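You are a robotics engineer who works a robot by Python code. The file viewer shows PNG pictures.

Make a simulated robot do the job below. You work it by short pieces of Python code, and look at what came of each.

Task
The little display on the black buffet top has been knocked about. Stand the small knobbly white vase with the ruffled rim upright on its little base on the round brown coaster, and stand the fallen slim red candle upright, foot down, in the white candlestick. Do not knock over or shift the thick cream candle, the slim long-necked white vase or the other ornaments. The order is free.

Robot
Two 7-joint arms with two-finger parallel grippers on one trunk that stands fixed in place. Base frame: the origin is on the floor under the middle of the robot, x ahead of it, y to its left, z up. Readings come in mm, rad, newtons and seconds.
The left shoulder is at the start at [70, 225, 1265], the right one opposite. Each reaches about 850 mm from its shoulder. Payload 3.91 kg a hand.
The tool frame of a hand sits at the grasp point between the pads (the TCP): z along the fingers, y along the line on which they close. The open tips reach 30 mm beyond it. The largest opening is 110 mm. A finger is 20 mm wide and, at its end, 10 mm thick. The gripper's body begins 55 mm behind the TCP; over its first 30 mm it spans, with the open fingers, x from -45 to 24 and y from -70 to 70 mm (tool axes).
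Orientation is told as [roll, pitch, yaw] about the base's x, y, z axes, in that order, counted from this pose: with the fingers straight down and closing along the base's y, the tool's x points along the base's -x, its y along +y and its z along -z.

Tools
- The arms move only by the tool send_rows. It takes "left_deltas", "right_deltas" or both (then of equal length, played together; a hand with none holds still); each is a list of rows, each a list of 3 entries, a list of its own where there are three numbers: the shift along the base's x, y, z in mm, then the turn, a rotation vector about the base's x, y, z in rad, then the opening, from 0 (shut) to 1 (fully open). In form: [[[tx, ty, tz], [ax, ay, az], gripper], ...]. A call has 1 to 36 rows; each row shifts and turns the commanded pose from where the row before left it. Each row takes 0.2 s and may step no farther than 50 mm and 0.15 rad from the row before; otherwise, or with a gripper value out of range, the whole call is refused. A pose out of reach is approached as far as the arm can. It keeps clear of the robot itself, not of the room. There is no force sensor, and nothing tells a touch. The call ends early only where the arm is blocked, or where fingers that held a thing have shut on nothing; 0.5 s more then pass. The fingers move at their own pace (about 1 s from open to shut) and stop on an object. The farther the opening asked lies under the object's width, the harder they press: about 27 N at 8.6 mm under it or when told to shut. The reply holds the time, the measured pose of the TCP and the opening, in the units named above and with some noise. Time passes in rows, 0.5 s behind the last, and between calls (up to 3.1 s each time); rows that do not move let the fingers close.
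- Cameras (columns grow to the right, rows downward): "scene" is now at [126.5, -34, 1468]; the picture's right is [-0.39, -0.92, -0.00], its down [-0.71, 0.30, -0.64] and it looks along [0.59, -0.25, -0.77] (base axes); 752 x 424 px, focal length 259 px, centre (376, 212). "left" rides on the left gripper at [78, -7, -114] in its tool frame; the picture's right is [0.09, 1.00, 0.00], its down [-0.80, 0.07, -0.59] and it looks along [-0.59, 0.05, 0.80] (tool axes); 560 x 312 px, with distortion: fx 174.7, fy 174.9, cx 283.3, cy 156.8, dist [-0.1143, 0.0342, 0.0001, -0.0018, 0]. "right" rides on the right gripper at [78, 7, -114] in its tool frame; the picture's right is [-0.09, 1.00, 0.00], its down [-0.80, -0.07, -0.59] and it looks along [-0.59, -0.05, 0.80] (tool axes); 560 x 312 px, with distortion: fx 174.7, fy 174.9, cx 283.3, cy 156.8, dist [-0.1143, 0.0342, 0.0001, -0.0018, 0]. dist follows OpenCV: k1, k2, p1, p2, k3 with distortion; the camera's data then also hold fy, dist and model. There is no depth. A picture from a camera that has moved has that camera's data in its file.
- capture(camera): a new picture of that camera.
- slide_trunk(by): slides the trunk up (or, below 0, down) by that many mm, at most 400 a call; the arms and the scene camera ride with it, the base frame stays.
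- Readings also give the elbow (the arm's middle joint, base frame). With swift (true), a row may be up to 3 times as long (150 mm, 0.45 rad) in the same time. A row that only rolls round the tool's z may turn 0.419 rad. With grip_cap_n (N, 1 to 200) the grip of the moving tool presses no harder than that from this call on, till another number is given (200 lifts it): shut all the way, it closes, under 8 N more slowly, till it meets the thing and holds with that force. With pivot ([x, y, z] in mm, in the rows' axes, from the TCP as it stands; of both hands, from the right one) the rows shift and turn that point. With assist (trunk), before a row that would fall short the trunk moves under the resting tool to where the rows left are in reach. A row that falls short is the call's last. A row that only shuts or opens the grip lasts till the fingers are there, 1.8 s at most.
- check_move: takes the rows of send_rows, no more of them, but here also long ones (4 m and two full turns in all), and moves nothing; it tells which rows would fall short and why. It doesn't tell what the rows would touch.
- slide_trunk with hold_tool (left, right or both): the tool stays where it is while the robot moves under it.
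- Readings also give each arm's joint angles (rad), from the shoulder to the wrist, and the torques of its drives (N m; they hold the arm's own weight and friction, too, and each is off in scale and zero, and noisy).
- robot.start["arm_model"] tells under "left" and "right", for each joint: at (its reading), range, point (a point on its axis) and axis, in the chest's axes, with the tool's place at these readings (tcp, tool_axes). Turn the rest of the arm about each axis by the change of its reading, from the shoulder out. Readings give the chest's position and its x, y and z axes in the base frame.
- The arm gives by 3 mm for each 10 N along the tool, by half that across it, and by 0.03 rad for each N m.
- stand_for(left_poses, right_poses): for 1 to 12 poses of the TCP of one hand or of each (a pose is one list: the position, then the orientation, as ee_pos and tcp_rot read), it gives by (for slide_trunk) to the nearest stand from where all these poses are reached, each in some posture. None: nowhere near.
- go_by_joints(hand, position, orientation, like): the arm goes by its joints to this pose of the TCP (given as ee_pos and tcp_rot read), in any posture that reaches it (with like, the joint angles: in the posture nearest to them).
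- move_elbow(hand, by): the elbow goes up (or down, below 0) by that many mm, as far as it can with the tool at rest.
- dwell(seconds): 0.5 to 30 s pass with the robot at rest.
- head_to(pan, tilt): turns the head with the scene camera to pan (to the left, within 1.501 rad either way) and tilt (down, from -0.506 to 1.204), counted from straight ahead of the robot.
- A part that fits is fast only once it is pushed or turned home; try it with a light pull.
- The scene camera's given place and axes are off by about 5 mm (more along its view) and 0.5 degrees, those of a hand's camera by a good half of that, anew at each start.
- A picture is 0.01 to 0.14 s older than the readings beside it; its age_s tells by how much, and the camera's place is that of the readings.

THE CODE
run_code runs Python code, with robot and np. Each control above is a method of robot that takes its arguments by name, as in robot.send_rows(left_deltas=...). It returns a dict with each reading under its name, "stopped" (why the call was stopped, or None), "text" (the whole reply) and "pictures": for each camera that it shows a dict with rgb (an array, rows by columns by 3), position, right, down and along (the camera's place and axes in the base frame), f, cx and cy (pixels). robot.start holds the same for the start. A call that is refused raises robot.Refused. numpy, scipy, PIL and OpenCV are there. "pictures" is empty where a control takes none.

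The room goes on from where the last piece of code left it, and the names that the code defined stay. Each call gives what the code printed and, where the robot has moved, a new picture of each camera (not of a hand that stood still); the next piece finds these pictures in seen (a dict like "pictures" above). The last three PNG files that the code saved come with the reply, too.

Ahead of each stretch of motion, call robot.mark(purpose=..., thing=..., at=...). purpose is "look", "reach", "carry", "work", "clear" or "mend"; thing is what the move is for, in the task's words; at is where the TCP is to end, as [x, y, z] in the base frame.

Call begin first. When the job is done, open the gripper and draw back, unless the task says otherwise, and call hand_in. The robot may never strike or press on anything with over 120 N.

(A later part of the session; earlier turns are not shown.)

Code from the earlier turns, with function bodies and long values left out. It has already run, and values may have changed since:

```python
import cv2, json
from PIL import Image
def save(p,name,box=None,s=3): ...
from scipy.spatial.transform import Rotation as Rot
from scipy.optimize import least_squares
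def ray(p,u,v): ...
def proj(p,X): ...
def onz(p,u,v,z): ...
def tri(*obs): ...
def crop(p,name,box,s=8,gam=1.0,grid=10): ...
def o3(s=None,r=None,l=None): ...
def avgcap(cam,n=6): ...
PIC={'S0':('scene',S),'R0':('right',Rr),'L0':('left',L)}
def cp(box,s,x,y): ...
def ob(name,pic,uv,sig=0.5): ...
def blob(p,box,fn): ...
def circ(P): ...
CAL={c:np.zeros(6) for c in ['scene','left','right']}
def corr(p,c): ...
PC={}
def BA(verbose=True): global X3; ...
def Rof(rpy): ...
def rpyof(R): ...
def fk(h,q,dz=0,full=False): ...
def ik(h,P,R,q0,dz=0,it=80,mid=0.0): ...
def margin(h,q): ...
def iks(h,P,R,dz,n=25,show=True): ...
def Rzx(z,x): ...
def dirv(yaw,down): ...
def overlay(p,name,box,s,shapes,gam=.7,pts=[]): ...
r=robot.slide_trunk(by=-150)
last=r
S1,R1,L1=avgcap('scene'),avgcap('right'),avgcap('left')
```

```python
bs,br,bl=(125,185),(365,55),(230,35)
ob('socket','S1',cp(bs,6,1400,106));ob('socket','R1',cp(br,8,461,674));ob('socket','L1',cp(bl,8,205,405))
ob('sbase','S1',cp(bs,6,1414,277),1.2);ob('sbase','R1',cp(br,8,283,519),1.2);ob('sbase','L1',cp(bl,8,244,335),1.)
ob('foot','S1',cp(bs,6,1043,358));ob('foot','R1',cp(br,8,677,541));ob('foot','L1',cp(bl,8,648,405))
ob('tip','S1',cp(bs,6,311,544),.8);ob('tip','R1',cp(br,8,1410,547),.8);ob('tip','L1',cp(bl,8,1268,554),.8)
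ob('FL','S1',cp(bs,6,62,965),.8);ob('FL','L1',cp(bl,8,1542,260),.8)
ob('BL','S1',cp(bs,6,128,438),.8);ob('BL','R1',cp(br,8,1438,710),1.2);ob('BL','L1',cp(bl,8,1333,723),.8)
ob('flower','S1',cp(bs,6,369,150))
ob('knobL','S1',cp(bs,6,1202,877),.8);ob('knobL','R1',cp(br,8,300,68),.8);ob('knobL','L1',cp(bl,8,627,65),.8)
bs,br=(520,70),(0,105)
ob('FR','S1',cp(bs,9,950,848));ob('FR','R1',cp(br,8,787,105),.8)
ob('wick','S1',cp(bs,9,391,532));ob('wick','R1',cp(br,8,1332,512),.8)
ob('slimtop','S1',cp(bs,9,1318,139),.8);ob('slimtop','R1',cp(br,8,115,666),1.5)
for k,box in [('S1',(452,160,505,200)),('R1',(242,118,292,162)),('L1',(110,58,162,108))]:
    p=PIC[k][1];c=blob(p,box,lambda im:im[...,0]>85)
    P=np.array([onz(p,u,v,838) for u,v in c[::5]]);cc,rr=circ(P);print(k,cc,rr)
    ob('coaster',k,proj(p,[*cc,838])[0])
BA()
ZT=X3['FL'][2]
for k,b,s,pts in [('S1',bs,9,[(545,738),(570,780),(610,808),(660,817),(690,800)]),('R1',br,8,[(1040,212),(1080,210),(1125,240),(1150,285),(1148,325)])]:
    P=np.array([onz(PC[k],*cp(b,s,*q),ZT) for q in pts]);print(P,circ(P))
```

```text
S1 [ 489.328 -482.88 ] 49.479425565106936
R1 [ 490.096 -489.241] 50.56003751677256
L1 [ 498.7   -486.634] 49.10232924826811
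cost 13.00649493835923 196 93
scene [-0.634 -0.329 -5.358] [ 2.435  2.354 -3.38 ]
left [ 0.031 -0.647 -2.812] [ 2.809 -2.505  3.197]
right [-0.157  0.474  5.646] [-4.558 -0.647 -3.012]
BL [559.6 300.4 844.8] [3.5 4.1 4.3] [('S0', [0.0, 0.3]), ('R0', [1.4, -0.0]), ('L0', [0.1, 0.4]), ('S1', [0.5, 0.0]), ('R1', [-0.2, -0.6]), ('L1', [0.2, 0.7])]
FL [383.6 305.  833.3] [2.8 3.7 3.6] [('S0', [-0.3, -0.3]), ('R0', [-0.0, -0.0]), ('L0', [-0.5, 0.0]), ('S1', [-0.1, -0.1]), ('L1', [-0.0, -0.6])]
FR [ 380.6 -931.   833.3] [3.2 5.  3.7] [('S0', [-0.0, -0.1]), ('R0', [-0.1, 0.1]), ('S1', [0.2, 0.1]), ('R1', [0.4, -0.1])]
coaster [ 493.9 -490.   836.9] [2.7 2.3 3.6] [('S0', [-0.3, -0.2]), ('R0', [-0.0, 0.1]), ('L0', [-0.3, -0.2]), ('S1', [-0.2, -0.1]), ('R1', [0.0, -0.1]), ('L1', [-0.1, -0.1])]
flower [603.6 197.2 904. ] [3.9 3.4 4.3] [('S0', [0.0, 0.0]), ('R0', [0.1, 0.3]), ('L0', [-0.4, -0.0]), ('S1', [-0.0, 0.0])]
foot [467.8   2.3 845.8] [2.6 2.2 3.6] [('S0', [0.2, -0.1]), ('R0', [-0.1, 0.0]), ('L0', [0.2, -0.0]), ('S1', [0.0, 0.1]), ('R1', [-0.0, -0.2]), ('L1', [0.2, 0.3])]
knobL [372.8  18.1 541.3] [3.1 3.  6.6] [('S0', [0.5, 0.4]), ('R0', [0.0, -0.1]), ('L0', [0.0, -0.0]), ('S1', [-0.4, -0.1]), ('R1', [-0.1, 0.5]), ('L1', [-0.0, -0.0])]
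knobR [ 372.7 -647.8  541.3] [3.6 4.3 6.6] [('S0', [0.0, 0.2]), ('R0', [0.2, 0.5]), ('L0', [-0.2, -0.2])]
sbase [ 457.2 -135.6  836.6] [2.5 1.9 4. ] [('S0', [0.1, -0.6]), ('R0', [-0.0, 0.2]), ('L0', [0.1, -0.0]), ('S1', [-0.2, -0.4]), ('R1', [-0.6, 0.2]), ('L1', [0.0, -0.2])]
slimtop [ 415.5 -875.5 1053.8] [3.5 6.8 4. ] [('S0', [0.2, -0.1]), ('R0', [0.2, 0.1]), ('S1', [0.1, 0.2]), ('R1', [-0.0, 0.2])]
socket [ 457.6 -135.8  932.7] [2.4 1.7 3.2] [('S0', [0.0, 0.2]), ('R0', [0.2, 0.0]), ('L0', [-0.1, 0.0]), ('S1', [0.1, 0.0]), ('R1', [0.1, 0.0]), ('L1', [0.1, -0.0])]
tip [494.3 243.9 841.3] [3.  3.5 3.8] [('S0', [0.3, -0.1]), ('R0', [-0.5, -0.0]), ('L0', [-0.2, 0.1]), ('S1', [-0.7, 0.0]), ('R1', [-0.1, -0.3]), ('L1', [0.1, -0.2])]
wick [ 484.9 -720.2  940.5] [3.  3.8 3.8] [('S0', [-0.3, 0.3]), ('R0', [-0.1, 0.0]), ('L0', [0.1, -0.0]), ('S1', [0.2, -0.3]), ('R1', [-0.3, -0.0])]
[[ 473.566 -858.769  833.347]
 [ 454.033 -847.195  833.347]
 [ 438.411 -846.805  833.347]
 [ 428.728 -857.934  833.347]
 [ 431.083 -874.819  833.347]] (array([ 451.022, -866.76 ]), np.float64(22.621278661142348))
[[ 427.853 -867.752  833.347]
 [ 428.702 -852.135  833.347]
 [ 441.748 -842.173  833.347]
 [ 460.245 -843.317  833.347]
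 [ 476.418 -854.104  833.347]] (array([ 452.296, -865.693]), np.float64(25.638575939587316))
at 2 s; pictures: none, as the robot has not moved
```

```python
from scipy.spatial.transform import Slerp
from scipy.interpolate import PchipInterpolator
CMD={h:[np.array(last[h+'_ee_pos']),Rof([0,0,0]),1.0] for h in ['left','right']}
def plan(h,wps,v=35,w=.12,ease=True,start=None):
    # wps: list of (pos,R,grip); smooth path through them
    cur=start or CMD[h];W=[cur]
    for p,R,g in wps: W.append([np.array(p,float) if p is not None else W[-1][0],R if R is not None else W[-1][1],g if g is not None else W[-1][2]])
    s=[0]
    for a,b in zip(W,W[1:]): s.append(s[-1]+max(np.linalg.norm(b[0]-a[0])/v,Rot.from_matrix(b[1]@a[1].T).magnitude()/w,.3))
    s=np.array(s);n=int(np.ceil(s[-1]+(1.5 if ease else 0)))
    wt=np.ones(n)
    if ease and n>=4: wt[0]=wt[-1]=.4;wt[1]=wt[-2]=.85
    t=np.minimum(np.cumsum(wt)/wt.sum()*s[-1],s[-1])
    P=PchipInterpolator(s,[x[0] for x in W])(t);Rs=Slerp(s,Rot.from_matrix([x[1] for x in W]))(t).as_matrix();G=np.interp(t,s,[x[2] for x in W])
    rows=[];pp,pr=cur[0],cur[1]
    for p,R,g in zip(P,Rs,G):
        rows.append([(p-pp).tolist(),Rot.from_matrix(R@pr.T).as_rotvec().tolist(),float(np.clip(g,0,1))]);pp,pr=p,R
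    return rows,W[-1]
def rep(r,h):
    print('stopped',r['stopped'],'t',r['clock'],'pos',r[h+'_ee_pos'],'rot',r[h+'_tcp_rot'],'gap',r[h+'_finger_gap']);print(' q',r[h+'_joint angles'],'tq',r[h+'_joint torques'],'elbow',r[h+'_elbow'],'chest',r['chest position'])
    print(' err',(np.array(r[h+'_ee_pos'])-CMD[h][0]).round(1),Rot.from_matrix(Rof(r[h+'_tcp_rot'])@CMD[h][1].T).as_rotvec().round(3))
def go(h,wps,v=35,w=.12,ease=True,**kw):
    global last
    rows,end=plan(h,wps,v,w,ease)
    r=robot.send_rows(**{h+'_deltas':rows},**kw);last=r;CMD[h]=list(end)
    print(len(rows),'rows');rep(r,h)
    if r['stopped']: print(r['text'])
    return r
def chk(h,wps,v=35,w=.12):
    rows,end=plan(h,wps,v,w);print(len(rows),robot.check_move(**{h+'_deltas':rows})['text'])
Rv=Rzx(dirv(-15,35),[0,0,-1])
chk('right',[([360,-762,955],Rv,.7)])
chk('right',[([360,-762,955],Rv,.7),([485,-800,900],Rzx(dirv(-15,10),[0,0,-1]),.6)])
```

```text
13 every row is in reach
17 every row is in reach
at 2 s; pictures: scene
```

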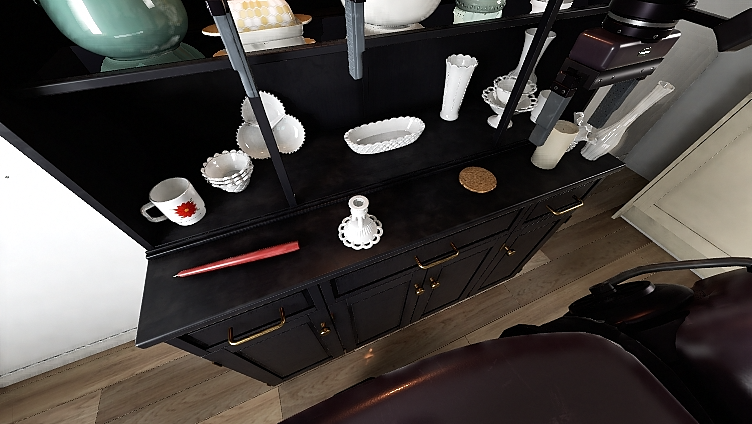

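```python
robot.mark(purpose='reach',thing='small knobbly white vase',at=[360,-765,955])
r=go('right',[([360,-765,955],Rv,.7)])
R2=avgcap('right');PIC['R2']=('right',R2);PC['R2']=corr(R2,CAL['right'])
crop(R2,'a.png',(180,30,380,200),7,.8)
```

```text
13 rows
stopped None t 6.1 pos [357.5, -764.7, 954.8] rot [0.003, -0.961, -0.261] gap 77.9
 q [1.189, 2.096, -1.489, 1.463, -0.342, 0.401, 1.555] tq [-0.26, 6.19, 9.11, -1.0, 1.47, -0.09, 0.09] elbow [-52.6, -492.9, 1163.4] chest [2.3, -4.6, 1115.7]
 err [-2.5  0.3 -0.2] [ 0.001 -0.001  0.003]
at 6 s; pictures: scene, right, a.png
```

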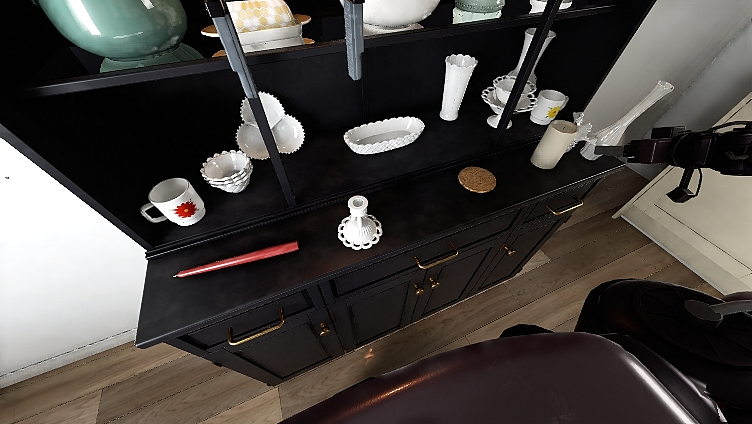

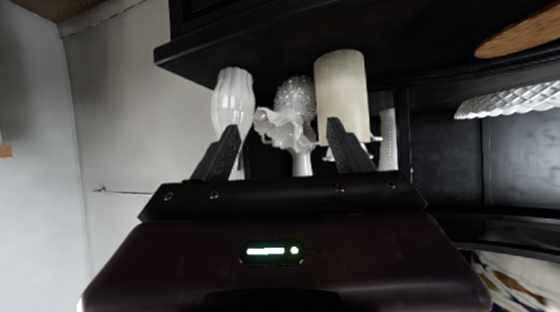

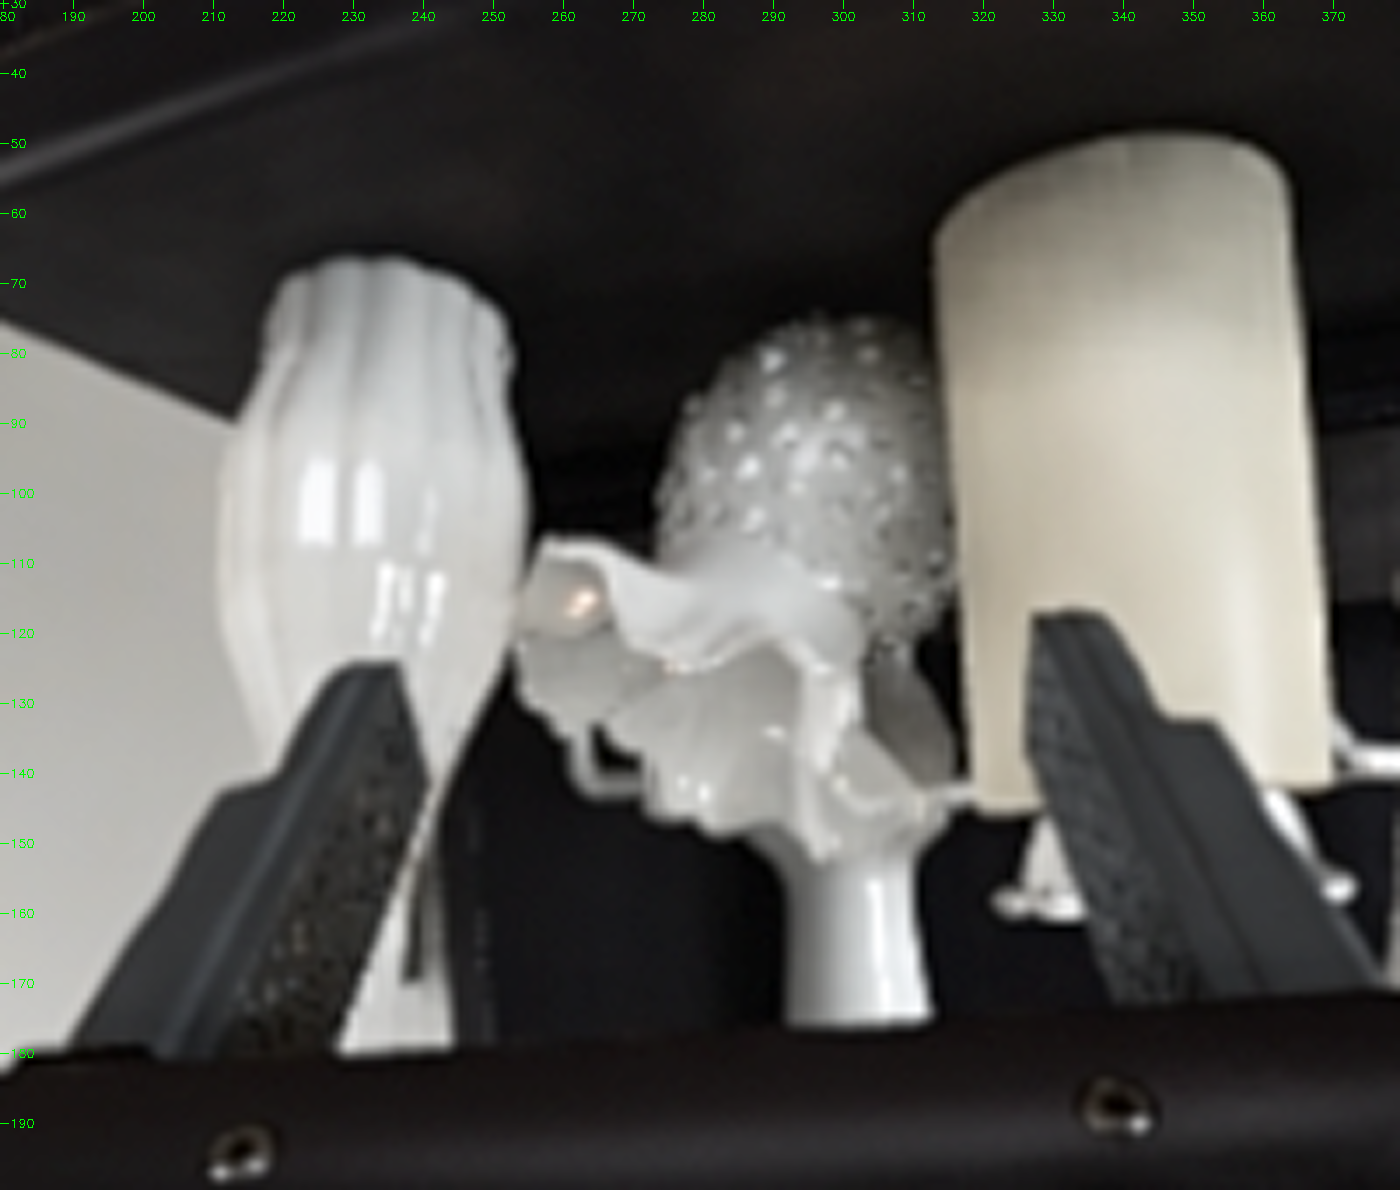

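```python
S2=avgcap('scene');PIC['S2']=('scene',S2);PC['S2']=corr(S2,CAL['scene'])
crop(S2,'a.png',(520,100,630,178),14,.8)
crop(R2,'b.png',(240,62,330,162),13,.6)
im=crop(R2,None,(140,20,420,190),5,.55,grid=0);Image.fromarray(im[::-1,::-1]).save('c.png')
```

```text
at 6 s; pictures: a.png, b.png, c.png
```

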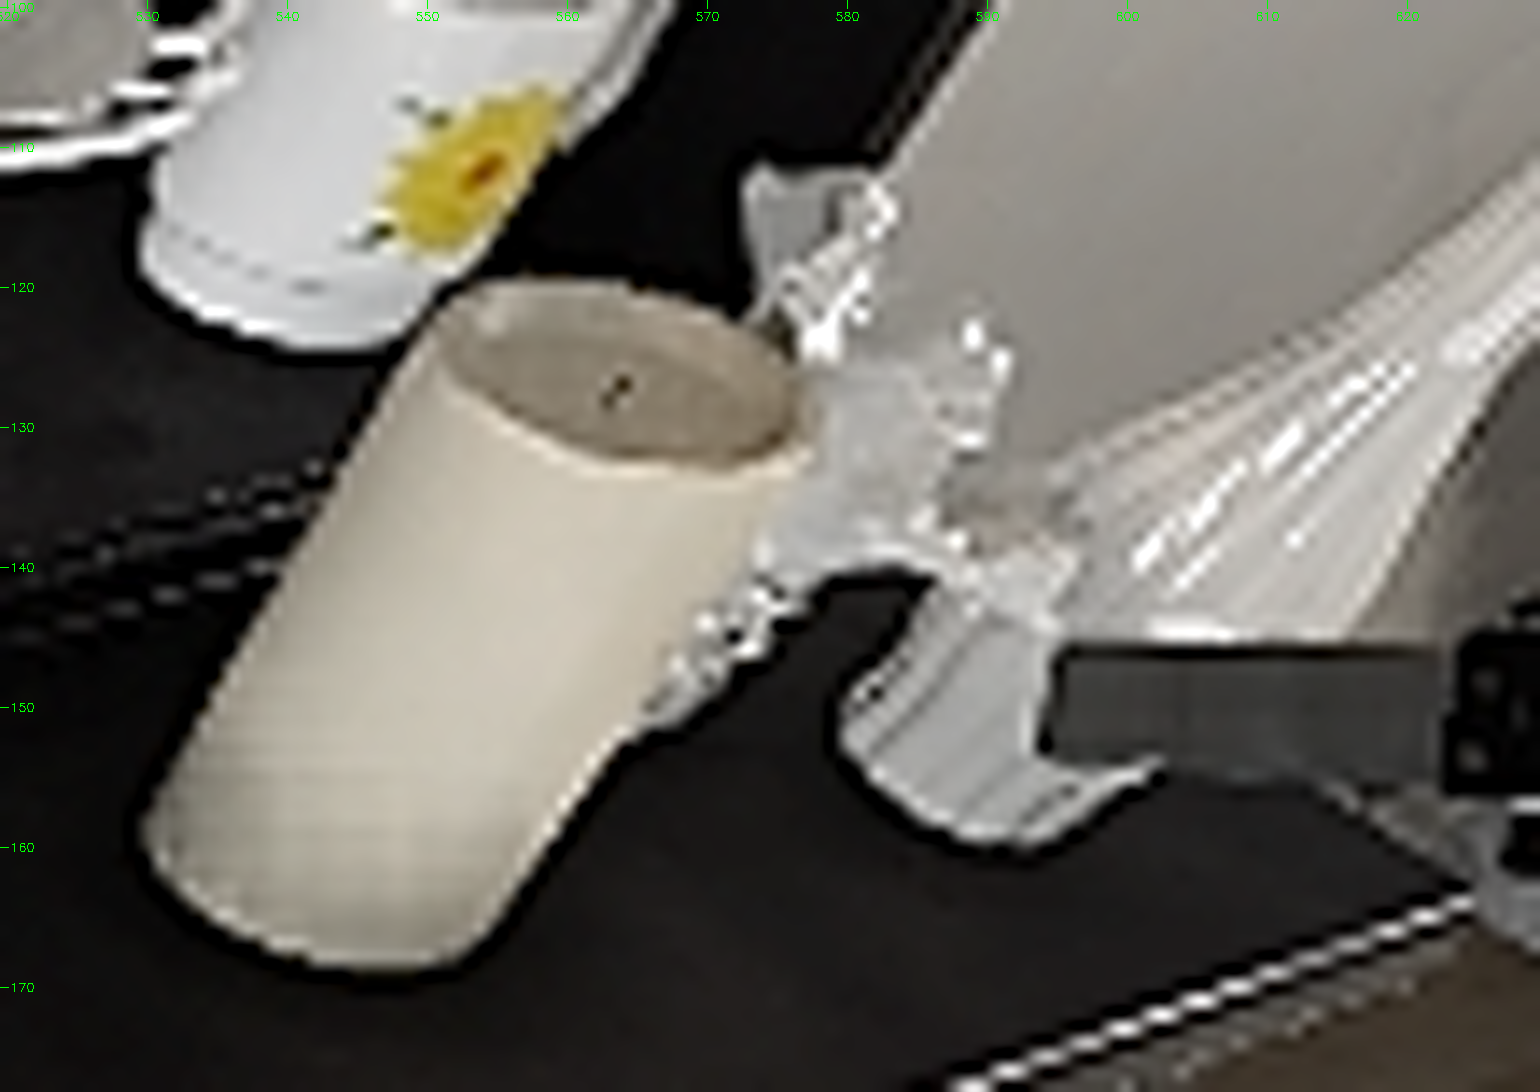

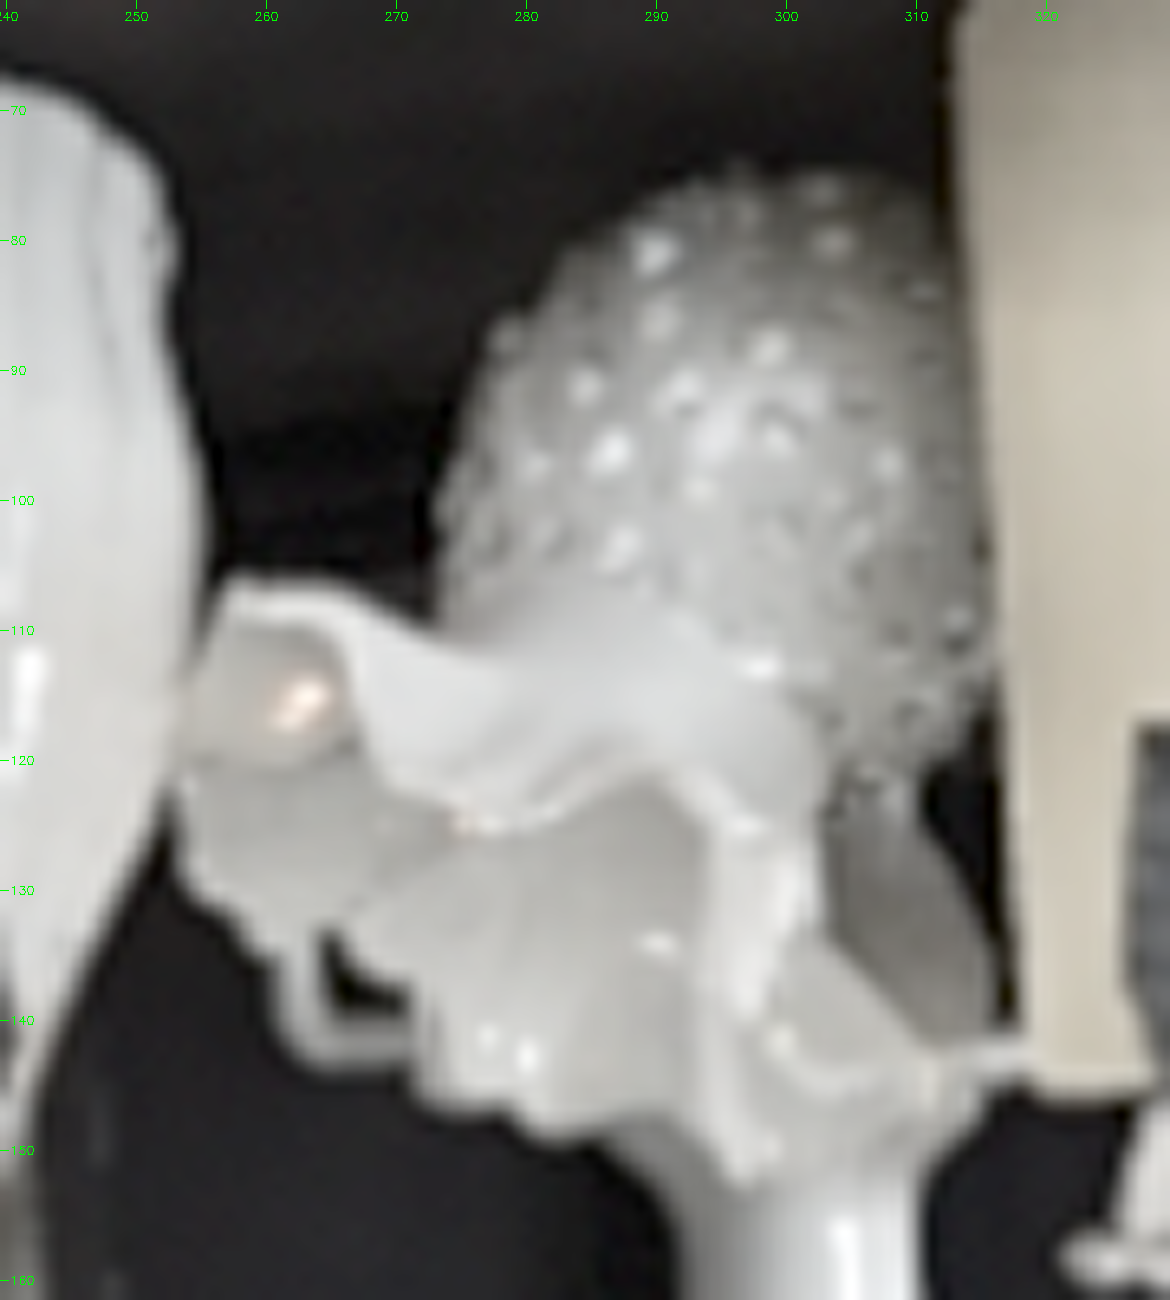

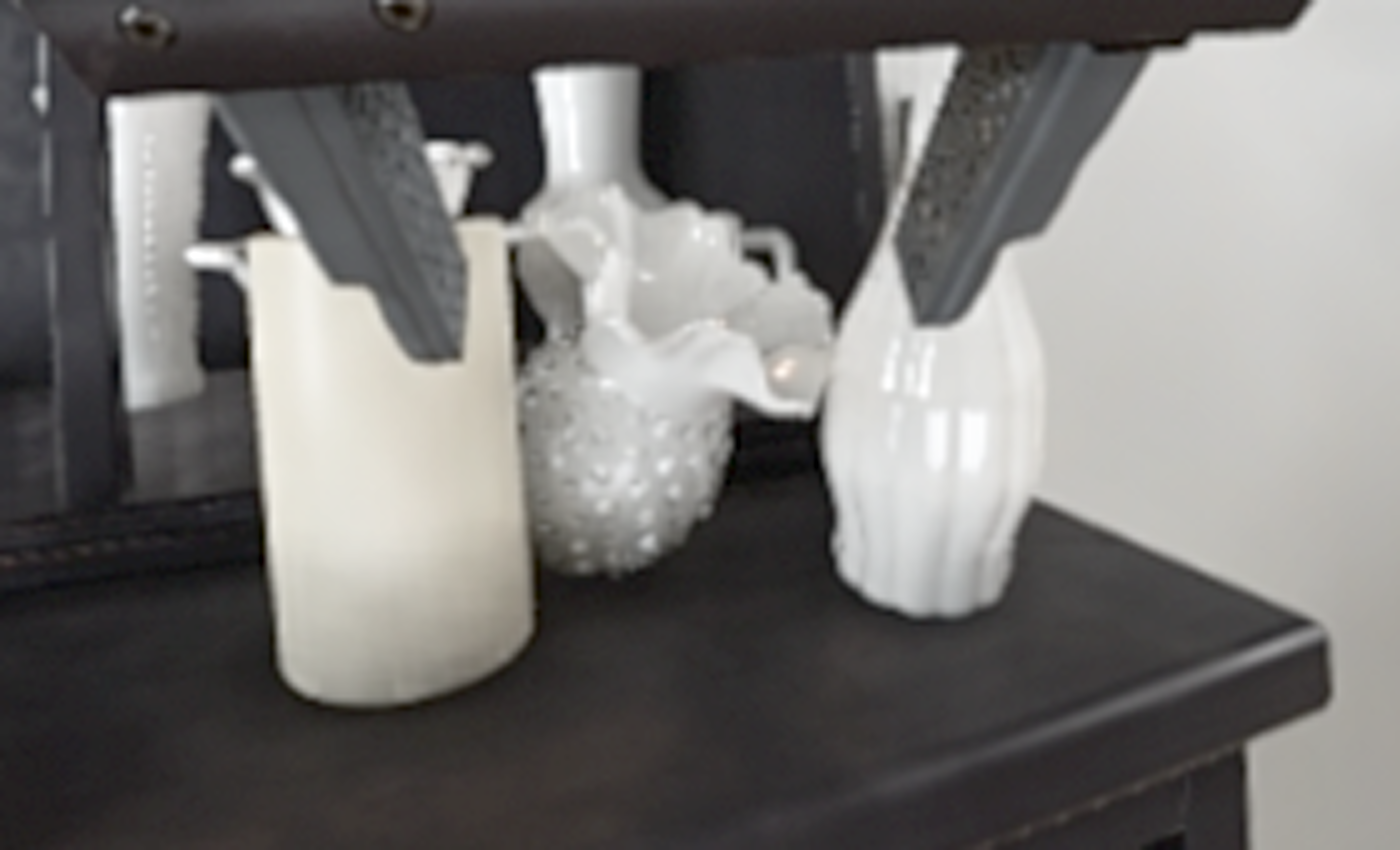

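```python
ob('FR','R2',(420-1325/5-.5,190-622/5-.5),1.0)
ob('wick','S2',cp((520,100),14,617,392));ob('FR','S2',cp((520,100),14,1478,898))
BA(False);ZT=X3['FL'][2];print(ZT,CAL,X3['FR'],X3['coaster'])
BX={'R2':((240,62),13),'S2':((520,100),14),'R0':((90,95),10),'L0':((0,10),10),'R1':((0,105),8),'S0':((490,120),10)}
body={'R2':[(437,610),(435,515),(460,420),(495,335),(565,255),(650,190),(740,168),(830,170),(920,200),(985,690),(950,755),(920,780)],
'S2':[(625,738),(680,718),(730,680),(770,640),(805,605)],'R0':[(865,295),(900,272),(945,262),(980,268),(890,480),(950,495)],
'L0':[(600,695),(680,730),(780,752),(860,750),(930,725)],'R1':[(1190,375),(1230,345),(1280,330),(1325,328)],'S0':[(500,695),(540,680),(580,640)]}
rim={'R2':[(230,590),(330,590),(365,680),(390,780),(480,828),(560,800),(650,760),(720,830),(740,920),(745,1010),(790,1070),(860,1080),(930,1075),(745,1170),(700,1120),(560,1135),(450,1105),(400,990),(330,935),(270,950),(180,860),(175,720)],
'R0':[(735,258),(830,255),(835,330),(830,390),(880,425),(840,470),(855,550),(790,555),(740,515),(730,460),(690,415),(705,360),(697,300)],
'L0':[(240,335),(330,335),(395,410),(325,435),(345,505),(450,560),(462,612),(365,630),(290,665),(215,530),(275,480),(190,400),(450,715)],
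'S0':[(565,368),(645,368),(650,420),(622,448),(708,448),(722,470),(710,515),(765,570),(740,620),(680,615),(655,540),(600,480)],
'S2':[(760,172),(870,180),(885,215),(820,340),(972,332),(1000,360),(970,438),(925,515),(960,545),(1045,615),(1075,560),(1065,490)],
'R1':[(1060,325),(1130,355),(1155,400),(1120,430),(1140,490),(1188,510),(1165,635),(1080,605),(1085,560),(1120,525),(1035,520),(1018,490),(1040,440),(1030,370)]}
def rays(d): return [ray(PC[k],*cp(*BX[k],*q)) for k in d for q in d[k]]
BR,RR=rays(body),rays(rim)
def axR(a,b): return Rot.from_rotvec([a,b,0]).as_matrix()
th=np.linspace(0,2*np.pi,361)
def rimpts(x,n):
    R=axR(x[3],x[4]);L_,r,A,B,ph=x[7:12];c=np.cos(n*th+ph)
    return np.c_[(r-B*c)*np.cos(th),(r-B*c)*np.sin(th),L_+A*c]@R.T+x[:3]
def fv(x,n):
    c=x[:3];R=axR(x[3],x[4]);s=np.array([x[5],x[5],x[6]]);res=[]
    for o,d in BR:
        oo=R.T@(o-c)/s;dd=R.T@d/s;dd/=np.linalg.norm(dd);res.append((np.linalg.norm(np.cross(oo,dd))-1)*x[5])
    res.append(c[2]-np.linalg.norm(R[2]*s)-ZT)
    P=rimpts(x,n)
    for o,d in RR: res.append(np.linalg.norm(np.cross(P-o,d),axis=1).min()*.7)
    return np.array(res)
best=[]
for n in [5,6,7,8]:
    for ph in np.arange(0,6.2,1.05):
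        s=least_squares(fv,[510,-790,872,.4,-.45,33,40,60,44,6,3,ph],args=(n,),loss='soft_l1',f_scale=1.5,x_scale=[1,1,1,.02,.02,1,1,1,1,1,1,.1]);best.append((s.cost,n,s.x))
best.sort(key=lambda t:t[0])
for c,n,x in best[:8]: print(round(c,1),n,x.round(2),axR(x[3],x[4])[:,2])
_,nl,xv=best[0]
def vpts(x,n):
    R=axR(x[3],x[4]);out=[rimpts(x,n),np.array([x[:3]-R[:,2]*x[6],x[:3]+R[:,2]*x[7]])]
    for a in [-1.1,-.6,0,.6]: out.append(np.c_[x[5]*np.cos(a)*np.cos(th),x[5]*np.cos(a)*np.sin(th),x[6]*np.sin(a)+0*th]@R.T+x[:3])
    return out
def mosaic(name,keys,center,pts,half=75,size=560,gam=.7):
    ims=[]
    for k in keys:
        p=PC[k];uv=proj(p,np.array(center)+np.r_[np.eye(3),-np.eye(3)]*half);c=proj(p,center)[0];h=int(abs(uv-c).max())
        M=np.array([[size/(2*h),0,size/2-c[0]*size/(2*h)],[0,size/(2*h),size/2-c[1]*size/(2*h)]])
        im=cv2.warpAffine((255*(p['rgb']/255.)**gam).astype(np.uint8),M,(size,size),flags=cv2.INTER_CUBIC)
        for P in pts:
            q=proj(p,P)@M[:,:2].T+M[:,2];cv2.polylines(im,[q.round().astype(np.int32)],False,(255,0,0),1)
        cv2.putText(im,k,(5,20),0,.7,(0,255,0),2);ims.append(im)
    nc=min(3,len(ims))
    while len(ims)%nc: ims.append(ims[0]*0)
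    Image.fromarray(np.vstack([np.hstack(ims[i:i+nc]) for i in range(0,len(ims),nc)])).save(name)
mosaic('a.png',list(BX),[495,-797,895],vpts(xv,nl))
```

```text
835.5679375773178 {'scene': array([-0.519, -0.419, -7.   ,  0.002,  0.005, -0.003]), 'left': array([-0.054, -1.016, -4.85 ,  0.004, -0.004,  0.004]), 'right': array([-0.002, -0.118,  2.696, -0.004, -0.002, -0.003])} [ 377.877 -932.762  835.529] [ 491.256 -490.715  839.348]
86.6 6 [ 502.64 -783.23  876.8     0.47   -0.45   38.38   43.09   64.4    46.32    7.89    6.83    1.37] [-0.416 -0.441  0.795]
86.6 6 [ 502.66 -783.27  876.78    0.47   -0.45   38.38   43.08   64.32   46.41    7.82    6.68    1.37] [-0.415 -0.442  0.795]
86.6 6 [ 502.64 -783.24  876.79    0.47   -0.45   38.38   43.09   64.4    46.3     7.91    6.88    1.37] [-0.416 -0.441  0.795]
87.1 6 [ 502.73 -783.34  876.75    0.48   -0.44   38.39   43.06   64.18   46.78    7.9     6.67    7.65] [-0.411 -0.444  0.796]
105.3 8 [ 502.71 -783.93  876.86    0.3    -0.34   38.35   42.79   67.87   40.97   15.31   29.48    1.27] [-0.33  -0.29   0.898]
114.1 7 [ 502.43 -783.61  876.87    0.48   -0.31   38.23   42.91   62.67   46.24   16.32   16.05    4.3 ] [-0.291 -0.455  0.841]
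114.2 7 [ 502.46 -783.68  876.84    0.48   -0.31   38.23   42.89   63.61   45.38   17.19   16.99    4.36] [-0.292 -0.454  0.842]
118.9 8 [ 502.27 -782.54  877.15    0.49   -0.45   38.41   43.3    65.97   46.1     9.63   13.93    4.1 ] [-0.413 -0.458  0.787]
at 6 s; pictures: a.png
```

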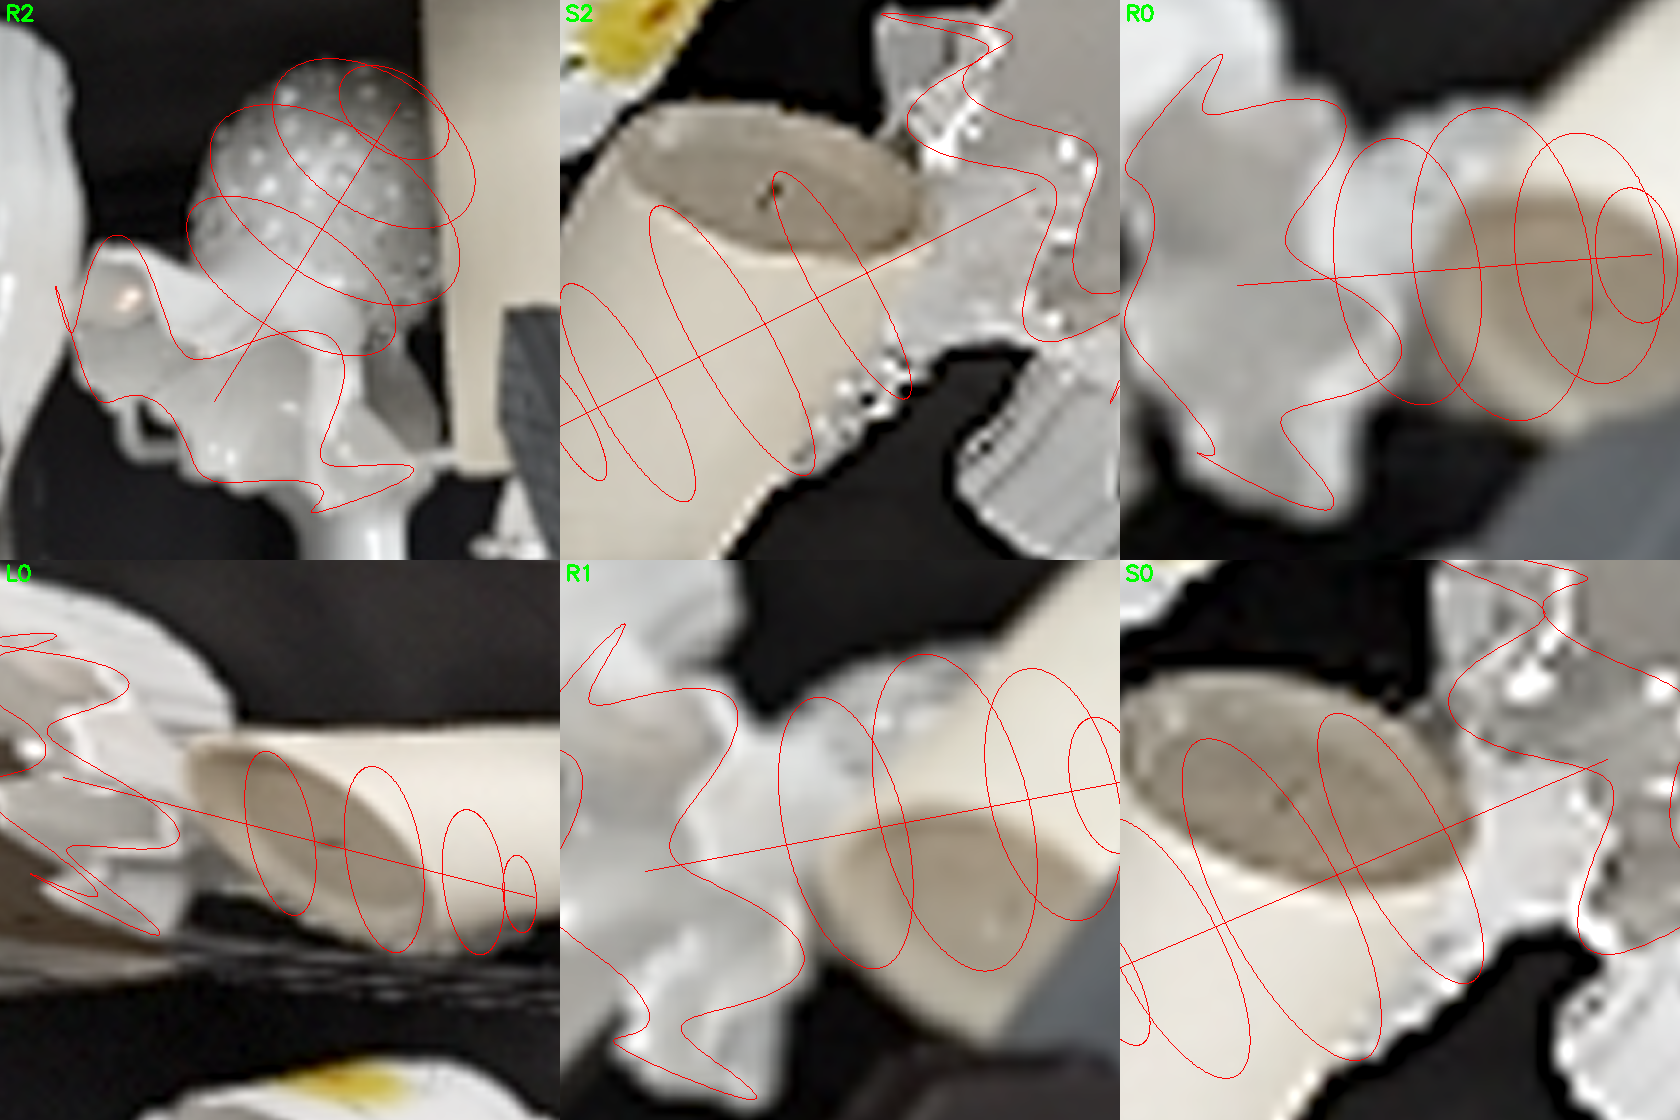

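```python
Rva=axR(xv[3],xv[4]);av=Rva[:,2];cv_=xv[:3]
print(X3['wick'],X3['slimtop'])
CREAM=np.array([X3['wick'][0],X3['wick'][1]])
P=np.array([onz(PC['R2'],*cp((180,30),7,*q),ZT) for q in [(935,240),(980,190),(1080,145),(1170,130),(1250,145),(1285,180)]]);print('cream base',circ(P),P)
P=np.array([onz(PC['R2'],*cp((180,30),7,*q),ZT) for q in [(267,320),(290,272),(340,257),(400,258),(460,282),(505,320)]]);print('slim base',circ(P))
def boxpts(x0,x1,y0,y1,z0,z1,d=7):
    g=np.stack(np.meshgrid(*[np.linspace(a,b,max(2,int((b-a)/d)+1)) for a,b in[(x0,x1),(y0,y1),(z0,z1)]]),-1).reshape(-1,3)
    return g[(np.isclose(g,[x0,y0,z0])|np.isclose(g,[x1,y1,z1])).any(1)]
def grip_pts(gap):
    g=gap/2
    return np.vstack([boxpts(-10,10,g,g+10,5,30),boxpts(-10,10,-g-10,-g,5,30),boxpts(-11,11,g,g+18,-55,5),boxpts(-11,11,-g-18,-g,-55,5),boxpts(-45,24,-70,70,-85,-55),boxpts(-48,36,-70,70,-120,-85),boxpts(-45,45,-45,45,-230,-120,15),boxpts(55,105,-25,35,-145,-100)])
def clear(T,R,gap):
    G=grip_pts(gap)@R.T+T
    dr=np.linalg.norm(G[:,:2]-CREAM,axis=1)-35;dz=G[:,2]-950
    dc=np.where((dr<0)&(dz<0),np.maximum(dr,dz),np.hypot(np.maximum(dr,0),np.maximum(dz,0))).min()
    ds=1e9
    for t in np.linspace(0,1,23):
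        c=np.array([450,-866,835])*(1-t)+np.array([413,-877,1056])*t;r_=np.interp(t,[0,.1,.27,.38,.5,.65,1],[25,24,30,26,14,11,18])
        ds=min(ds,np.linalg.norm(G-c,axis=1).min()-r_)
    return dict(cream=round(dc),slim=round(ds),table=round((G[G[:,0]>370,2]-ZT).min()) if (G[:,0]>370).any() else 99,hutch=round(560-G[:,0].max()))
for k in range(12):
    t=(k*np.pi-xv[11])/6;c=(-1)**k;rad=Rva@[np.cos(t),np.sin(t),0]
    r_=xv[8]-xv[10]*c;h=xv[7]+xv[9]*c;E=cv_+av*h+rad*r_
    al=np.radians(35 if c>0 else 62);u=av*np.cos(al)+rad*np.sin(al);y=rad*np.cos(al)-av*np.sin(al)
    print(k,'crest' if c>0 else 'spout',E.round(),'u az,el',np.degrees([np.arctan2(u[1],u[0]),np.arcsin(u[2])]).round(),'R2px',((proj(PC['R2'],E)[0]-[240,62]+.5)*13).round())
    for sg in [1,-1]:
        R=np.array([np.cross(sg*y,-u),sg*y,-u]).T;T=E+u*5;cl=clear(T,R,30)
        if min(cl.values())>0:
            q,e=ik('right',T,R,last['right_joint angles'],-150,mid=.3);print('    ',sg,rpyof(R).round(2),cl,q.round(2),round(e,3))
```

```text
[ 481.444 -719.683  944.369] [ 412.548 -875.571 1056.648]
cream base (array([ 483.118, -716.715]), np.float64(34.507040200354915)) [[ 473.856 -750.29   835.568]
 [ 457.778 -739.457  835.568]
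 [ 449.065 -720.812  835.568]
 [ 449.939 -705.377  835.568]
 [ 460.197 -691.033  835.568]
 [ 475.673 -683.159  835.568]]
slim base (array([ 452.669, -865.145]), np.float64(24.915184337234354))
0 crest [ 508. -827.  946.] u az,el [-72.  56.] R2px [ 475. 1104.]
1 spout [ 523. -800.  950.] u az,el [-7. 57.] R2px [ 709. 1114.]
2 crest [ 494. -792.  958.] u az,el [-137.   88.] R2px [ 713. 1179.]
3 spout [ 485. -763.  950.] u az,el [101.  57.] R2px [ 935. 1087.]
4 crest [ 458. -780.  946.] u az,el [165.  55.] R2px [ 732. 1064.]
5 spout [ 440. -772.  922.] u az,el [155.  22.] R2px [754. 794.]
     1 [-1.09 -0.65  0.82] {'cream': 6, 'slim': 41, 'table': 44, 'hutch': 93} [ 0.47  1.91 -1.28  1.41  0.33  0.02  1.15] 0.0
     -1 [ 1.09  0.65 -2.32] {'cream': 6, 'slim': 41, 'table': 36, 'hutch': 93} [ 2.96  2.33 -2.11  1.34 -0.83 -0.29  3.  ] 0.0
6 crest [ 437. -803.  922.] u az,el [-168.   28.] R2px [434. 833.]
7 spout [ 435. -817.  894.] u az,el [-159.   -5.] R2px [279. 561.]
8 crest [ 451. -838.  910.] u az,el [-133.   18.] R2px [175. 778.]
9 spout [ 474. -853.  894.] u az,el [-107.   -5.] R2px [142. 684.]
10 crest [ 487. -850.  922.] u az,el [-99.  29.] R2px [231. 926.]
11 spout [ 518. -844.  922.] u az,el [-61.  22.] R2px [367. 936.]
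at 6 s; pictures: none, as the robot has not moved
```

```python
CREAM=np.array([482.5,-718])
def pinch(k,al,be,sg=1,back=5):
    t=(k*np.pi-xv[11])/6;c=np.cos(k*np.pi);rad=Rva@[np.cos(t),np.sin(t),0]
    E=cv_+av*(xv[7]+xv[9]*c)+rad*(xv[8]-xv[10]*c)
    al=np.radians(al);u=av*np.cos(al)+rad*np.sin(al);y=rad*np.cos(al)-av*np.sin(al)
    mid=E-u*10
    u=Rot.from_rotvec(y*np.radians(be)).apply(u)
    R=np.array([np.cross(sg*y,-u),sg*y,-u]).T
    return mid+u*(10+back),R
for k,als in [(4,[30,40]),(5,[55,62]),(6,[35])]:
  for al in als:
    for be in [-30,-15,0,15,30]:
        T,R=pinch(k,al,be);u=-R[:,2]
        q,e=ik('right',T,R,last['right_joint angles'],-150,mid=.3)
        print(k,al,be,T.round(),np.degrees([np.arctan2(u[1],u[0]),np.arcsin(u[2])]).round(),'y',R[:,1].round(2),clear(T,R,30),q.round(2),round(e,3))
```

```text
4 30 -30 [ 450. -781.  945.] [-178.   28.] y [-0.1   0.99 -0.14] {'cream': 1, 'slim': 13, 'table': 83, 'hutch': 76} [ 0.83  1.71 -1.28  0.94 -0.03  0.79  1.42] 0.0
4 30 -15 [ 453. -781.  948.] [179.  42.] y [-0.1   0.99 -0.14] {'cream': 1, 'slim': 13, 'table': 81, 'hutch': 76} [ 1.32  1.5  -1.12  0.63 -1.1   0.44  0.63] 0.001
4 30 0 [ 456. -780.  950.] [174.  57.] y [-0.1   0.99 -0.14] {'cream': -1, 'slim': 13, 'table': 81, 'hutch': 77} [ 1.    0.99  0.95  0.53 -1.07 -1.47 -0.34] 0.0
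4 30 15 [ 459. -779.  952.] [162.  71.] y [-0.1   0.99 -0.14] {'cream': -3, 'slim': 15, 'table': 82, 'hutch': 68} [ 1.06  0.94  0.71  0.59 -0.66 -1.63 -0.59] 0.0
4 30 30 [ 463. -779.  953.] [111.  82.] y [-0.1   0.99 -0.14] {'cream': -5, 'slim': 22, 'table': 84, 'hutch': 46} [-1.14  2.26 -0.34  0.42 -0.15  1.28  1.96] 0.001
4 40 -30 [ 450. -781.  945.] [173.  26.] y [-0.01  0.96 -0.28] {'cream': 2, 'slim': 26, 'table': 81, 'hutch': 78} [ 0.76  1.8  -1.32  1.12  0.13  0.54  1.45] 0.0
4 40 -15 [ 453. -780.  948.] [166.  40.] y [-0.01  0.96 -0.28] {'cream': 0, 'slim': 25, 'table': 79, 'hutch': 78} [ 0.74  1.77 -0.99  1.11 -0.5   0.43  1.16] 0.0
4 40 0 [ 456. -779.  950.] [157.  53.] y [-0.01  0.96 -0.28] {'cream': -2, 'slim': 26, 'table': 78, 'hutch': 79} [ 1.07  1.5  -0.77  0.83 -1.16 -0.03  0.73] 0.0
4 40 15 [ 459. -779.  952.] [140.  66.] y [-0.01  0.96 -0.28] {'cream': -4, 'slim': 27, 'table': 79, 'hutch': 75} [ 1.21  1.17 -0.09  0.44 -1.32 -0.99  0.3 ] 0.0
4 40 30 [ 463. -778.  953.] [102.  73.] y [-0.01  0.96 -0.28] {'cream': -4, 'slim': 33, 'table': 81, 'hutch': 54} [ 1.07  0.96  0.35  0.6  -0.65 -1.63 -0.36] 0.0
5 55 -30 [ 434. -775.  918.] [-179.    5.] y [-0.08  0.75 -0.65] {'cream': 2, 'slim': 38, 'table': 24, 'hutch': 94} [ 2.5   1.93 -2.52  0.92 -0.16  0.86  0.44] 0.0
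5 55 -15 [ 434. -773.  921.] [171.  16.] y [-0.08  0.75 -0.65] {'cream': 4, 'slim': 41, 'table': 43, 'hutch': 92} [ 0.4   1.77 -1.36  1.11  0.7   0.35  1.31] 0.0
5 55 0 [ 436. -770.  924.] [160.  27.] y [-0.08  0.75 -0.65] {'cream': 6, 'slim': 42, 'table': 52, 'hutch': 91} [ 0.55  1.9  -1.27  1.35  0.21  0.19  1.12] 0.0
5 55 15 [ 439. -768.  926.] [146.  37.] y [-0.08  0.75 -0.65] {'cream': 6, 'slim': 39, 'table': 52, 'hutch': 92} [ 0.67  1.89 -1.12  1.43 -0.29 -0.01  1.02] 0.0
5 55 30 [ 442. -767.  927.] [129.  44.] y [-0.08  0.75 -0.65] {'cream': 3, 'slim': 38, 'table': 52, 'hutch': 94} [ 0.54  1.78 -0.77  1.37 -0.72 -0.23  1.01] 0.0
5 62 -30 [ 434. -775.  918.] [177.   1.] y [ 0.02  0.71 -0.7 ] {'cream': 3, 'slim': 39, 'table': 17, 'hutch': 95} [-0.18  1.46 -0.74  0.72  1.06  0.46  1.4 ] 0.0
5 62 -15 [ 434. -772.  921.] [166.  12.] y [ 0.02  0.71 -0.7 ] {'cream': 5, 'slim': 42, 'table': 31, 'hutch': 93} [ 0.34  1.77 -1.36  1.16  0.78  0.17  1.28] 0.0
5 62 0 [ 436. -770.  923.] [155.  22.] y [ 0.02  0.71 -0.7 ] {'cream': 8, 'slim': 41, 'table': 44, 'hutch': 93} [ 0.47  1.91 -1.28  1.41  0.33  0.02  1.15] 0.0
5 62 15 [ 439. -768.  926.] [142.  31.] y [ 0.02  0.71 -0.7 ] {'cream': 5, 'slim': 39, 'table': 52, 'hutch': 93} [ 0.63  1.91 -1.16  1.5  -0.17 -0.16  1.08] 0.0
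5 62 30 [ 442. -766.  927.] [126.  39.] y [ 0.02  0.71 -0.7 ] {'cream': 2, 'slim': 38, 'table': 52, 'hutch': 95} [ 0.6   1.8  -0.88  1.45 -0.63 -0.36  1.09] 0.0
6 35 -30 [ 434. -810.  920.] [-144.    9.] y [-0.5   0.5  -0.71] {'cream': 34, 'slim': -7, 'table': 2, 'hutch': 87} [ 2.32  1.7  -2.57  0.67 -0.2   1.46  0.35] 0.341
6 35 -15 [ 433. -807.  922.] [-155.   19.] y [-0.5   0.5  -0.71] {'cream': 34, 'slim': -7, 'table': 53, 'hutch': 88} [ 2.15  1.62 -2.57  0.65  0.02  1.34  0.53] 0.201
6 35 0 [ 433. -804.  925.] [-168.   28.] y [-0.5   0.5  -0.71] {'cream': 34, 'slim': -4, 'table': 52, 'hutch': 88} [ 1.19  1.45 -1.69  0.41 -0.03  1.23  0.52] 0.0
6 35 15 [ 433. -801.  926.] [177.  37.] y [-0.5   0.5  -0.71] {'cream': 37, 'slim': 8, 'table': 51, 'hutch': 87} [ 0.53  1.71 -0.97  0.89 -0.27  0.76  0.41] 0.0
6 35 30 [ 435. -797.  928.] [159.  42.] y [-0.5   0.5  -0.71] {'cream': 40, 'slim': 23, 'table': 52, 'hutch': 86} [ 0.54  1.8  -0.94  1.12 -0.41  0.38  0.43] 0.0
at 6 s; pictures: none, as the robot has not moved
```

```python
Tg,Rg=pinch(5,53,0);Tg=Tg-Rg[:,1]*3
Tpre=Tg-Rg[:,2]*48
print(Tg,Tpre,clear(Tg,Rg,30),clear(Tpre,Rg,78),clear(Tpre,Rg,36))
def pathclear(h,wps,gap):
    rows,_=plan(h,wps,15,.08);p,R=CMD[h][0].copy(),CMD[h][1];out=[]
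    for d,w,g in rows:
        p=p+d;R=Rot.from_rotvec(w).as_matrix()@R;out.append(clear(p,R,gap))
    return {k:min(o[k] for o in out) for k in out[0]}
pc=pathclear('right',[(Tpre,Rg,.33)],78);print(pc)
chk('right',[(Tpre,Rg,.33),(Tg,Rg,.33)])
if min(pc.values())>8:
    robot.mark(purpose='reach',thing='small knobbly white vase',at=Tpre.tolist())
    r=go('right',[(Tpre,Rg,.33)],v=20,w=.11)
    R3=avgcap('right');PIC['R3']=('right',R3);PC['R3']=corr(R3,CAL['right'])
    S3=avgcap('scene');PIC['S3']=('scene',S3);PC['S3']=corr(S3,CAL['scene'])
    mosaic('a.png',['R3','S3'],[480,-797,905],vpts(xv,nl)[:2],size=850)
```

```text
[ 436.488 -772.725  925.868] [ 396.485 -759.269  948.731] {'cream': 7, 'slim': 40, 'table': 54, 'hutch': 90} {'cream': 26, 'slim': 47, 'table': 62, 'hutch': 128} {'cream': 28, 'slim': 56, 'table': 75, 'hutch': 130}
{'cream': 26, 'slim': 44, 'table': 62, 'hutch': 128}
10 every row is in reach
9 rows
stopped None t 8.7 pos [394.3, -756.8, 948.7] rot [-0.929, -0.649, 0.821] gap 35.9
 q [1.03, 2.053, -1.499, 1.518, -0.047, 0.244, 0.923] tq [2.06, 8.32, 8.61, -1.89, 1.68, -0.21, 0.08] elbow [-30.7, -498.5, 1181.1] chest [2.4, -4.6, 1115.7]
 err [-2.2  2.5 -0. ] [-0.002  0.001  0.   ]
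at 9 s; pictures: scene, right, a.png
```

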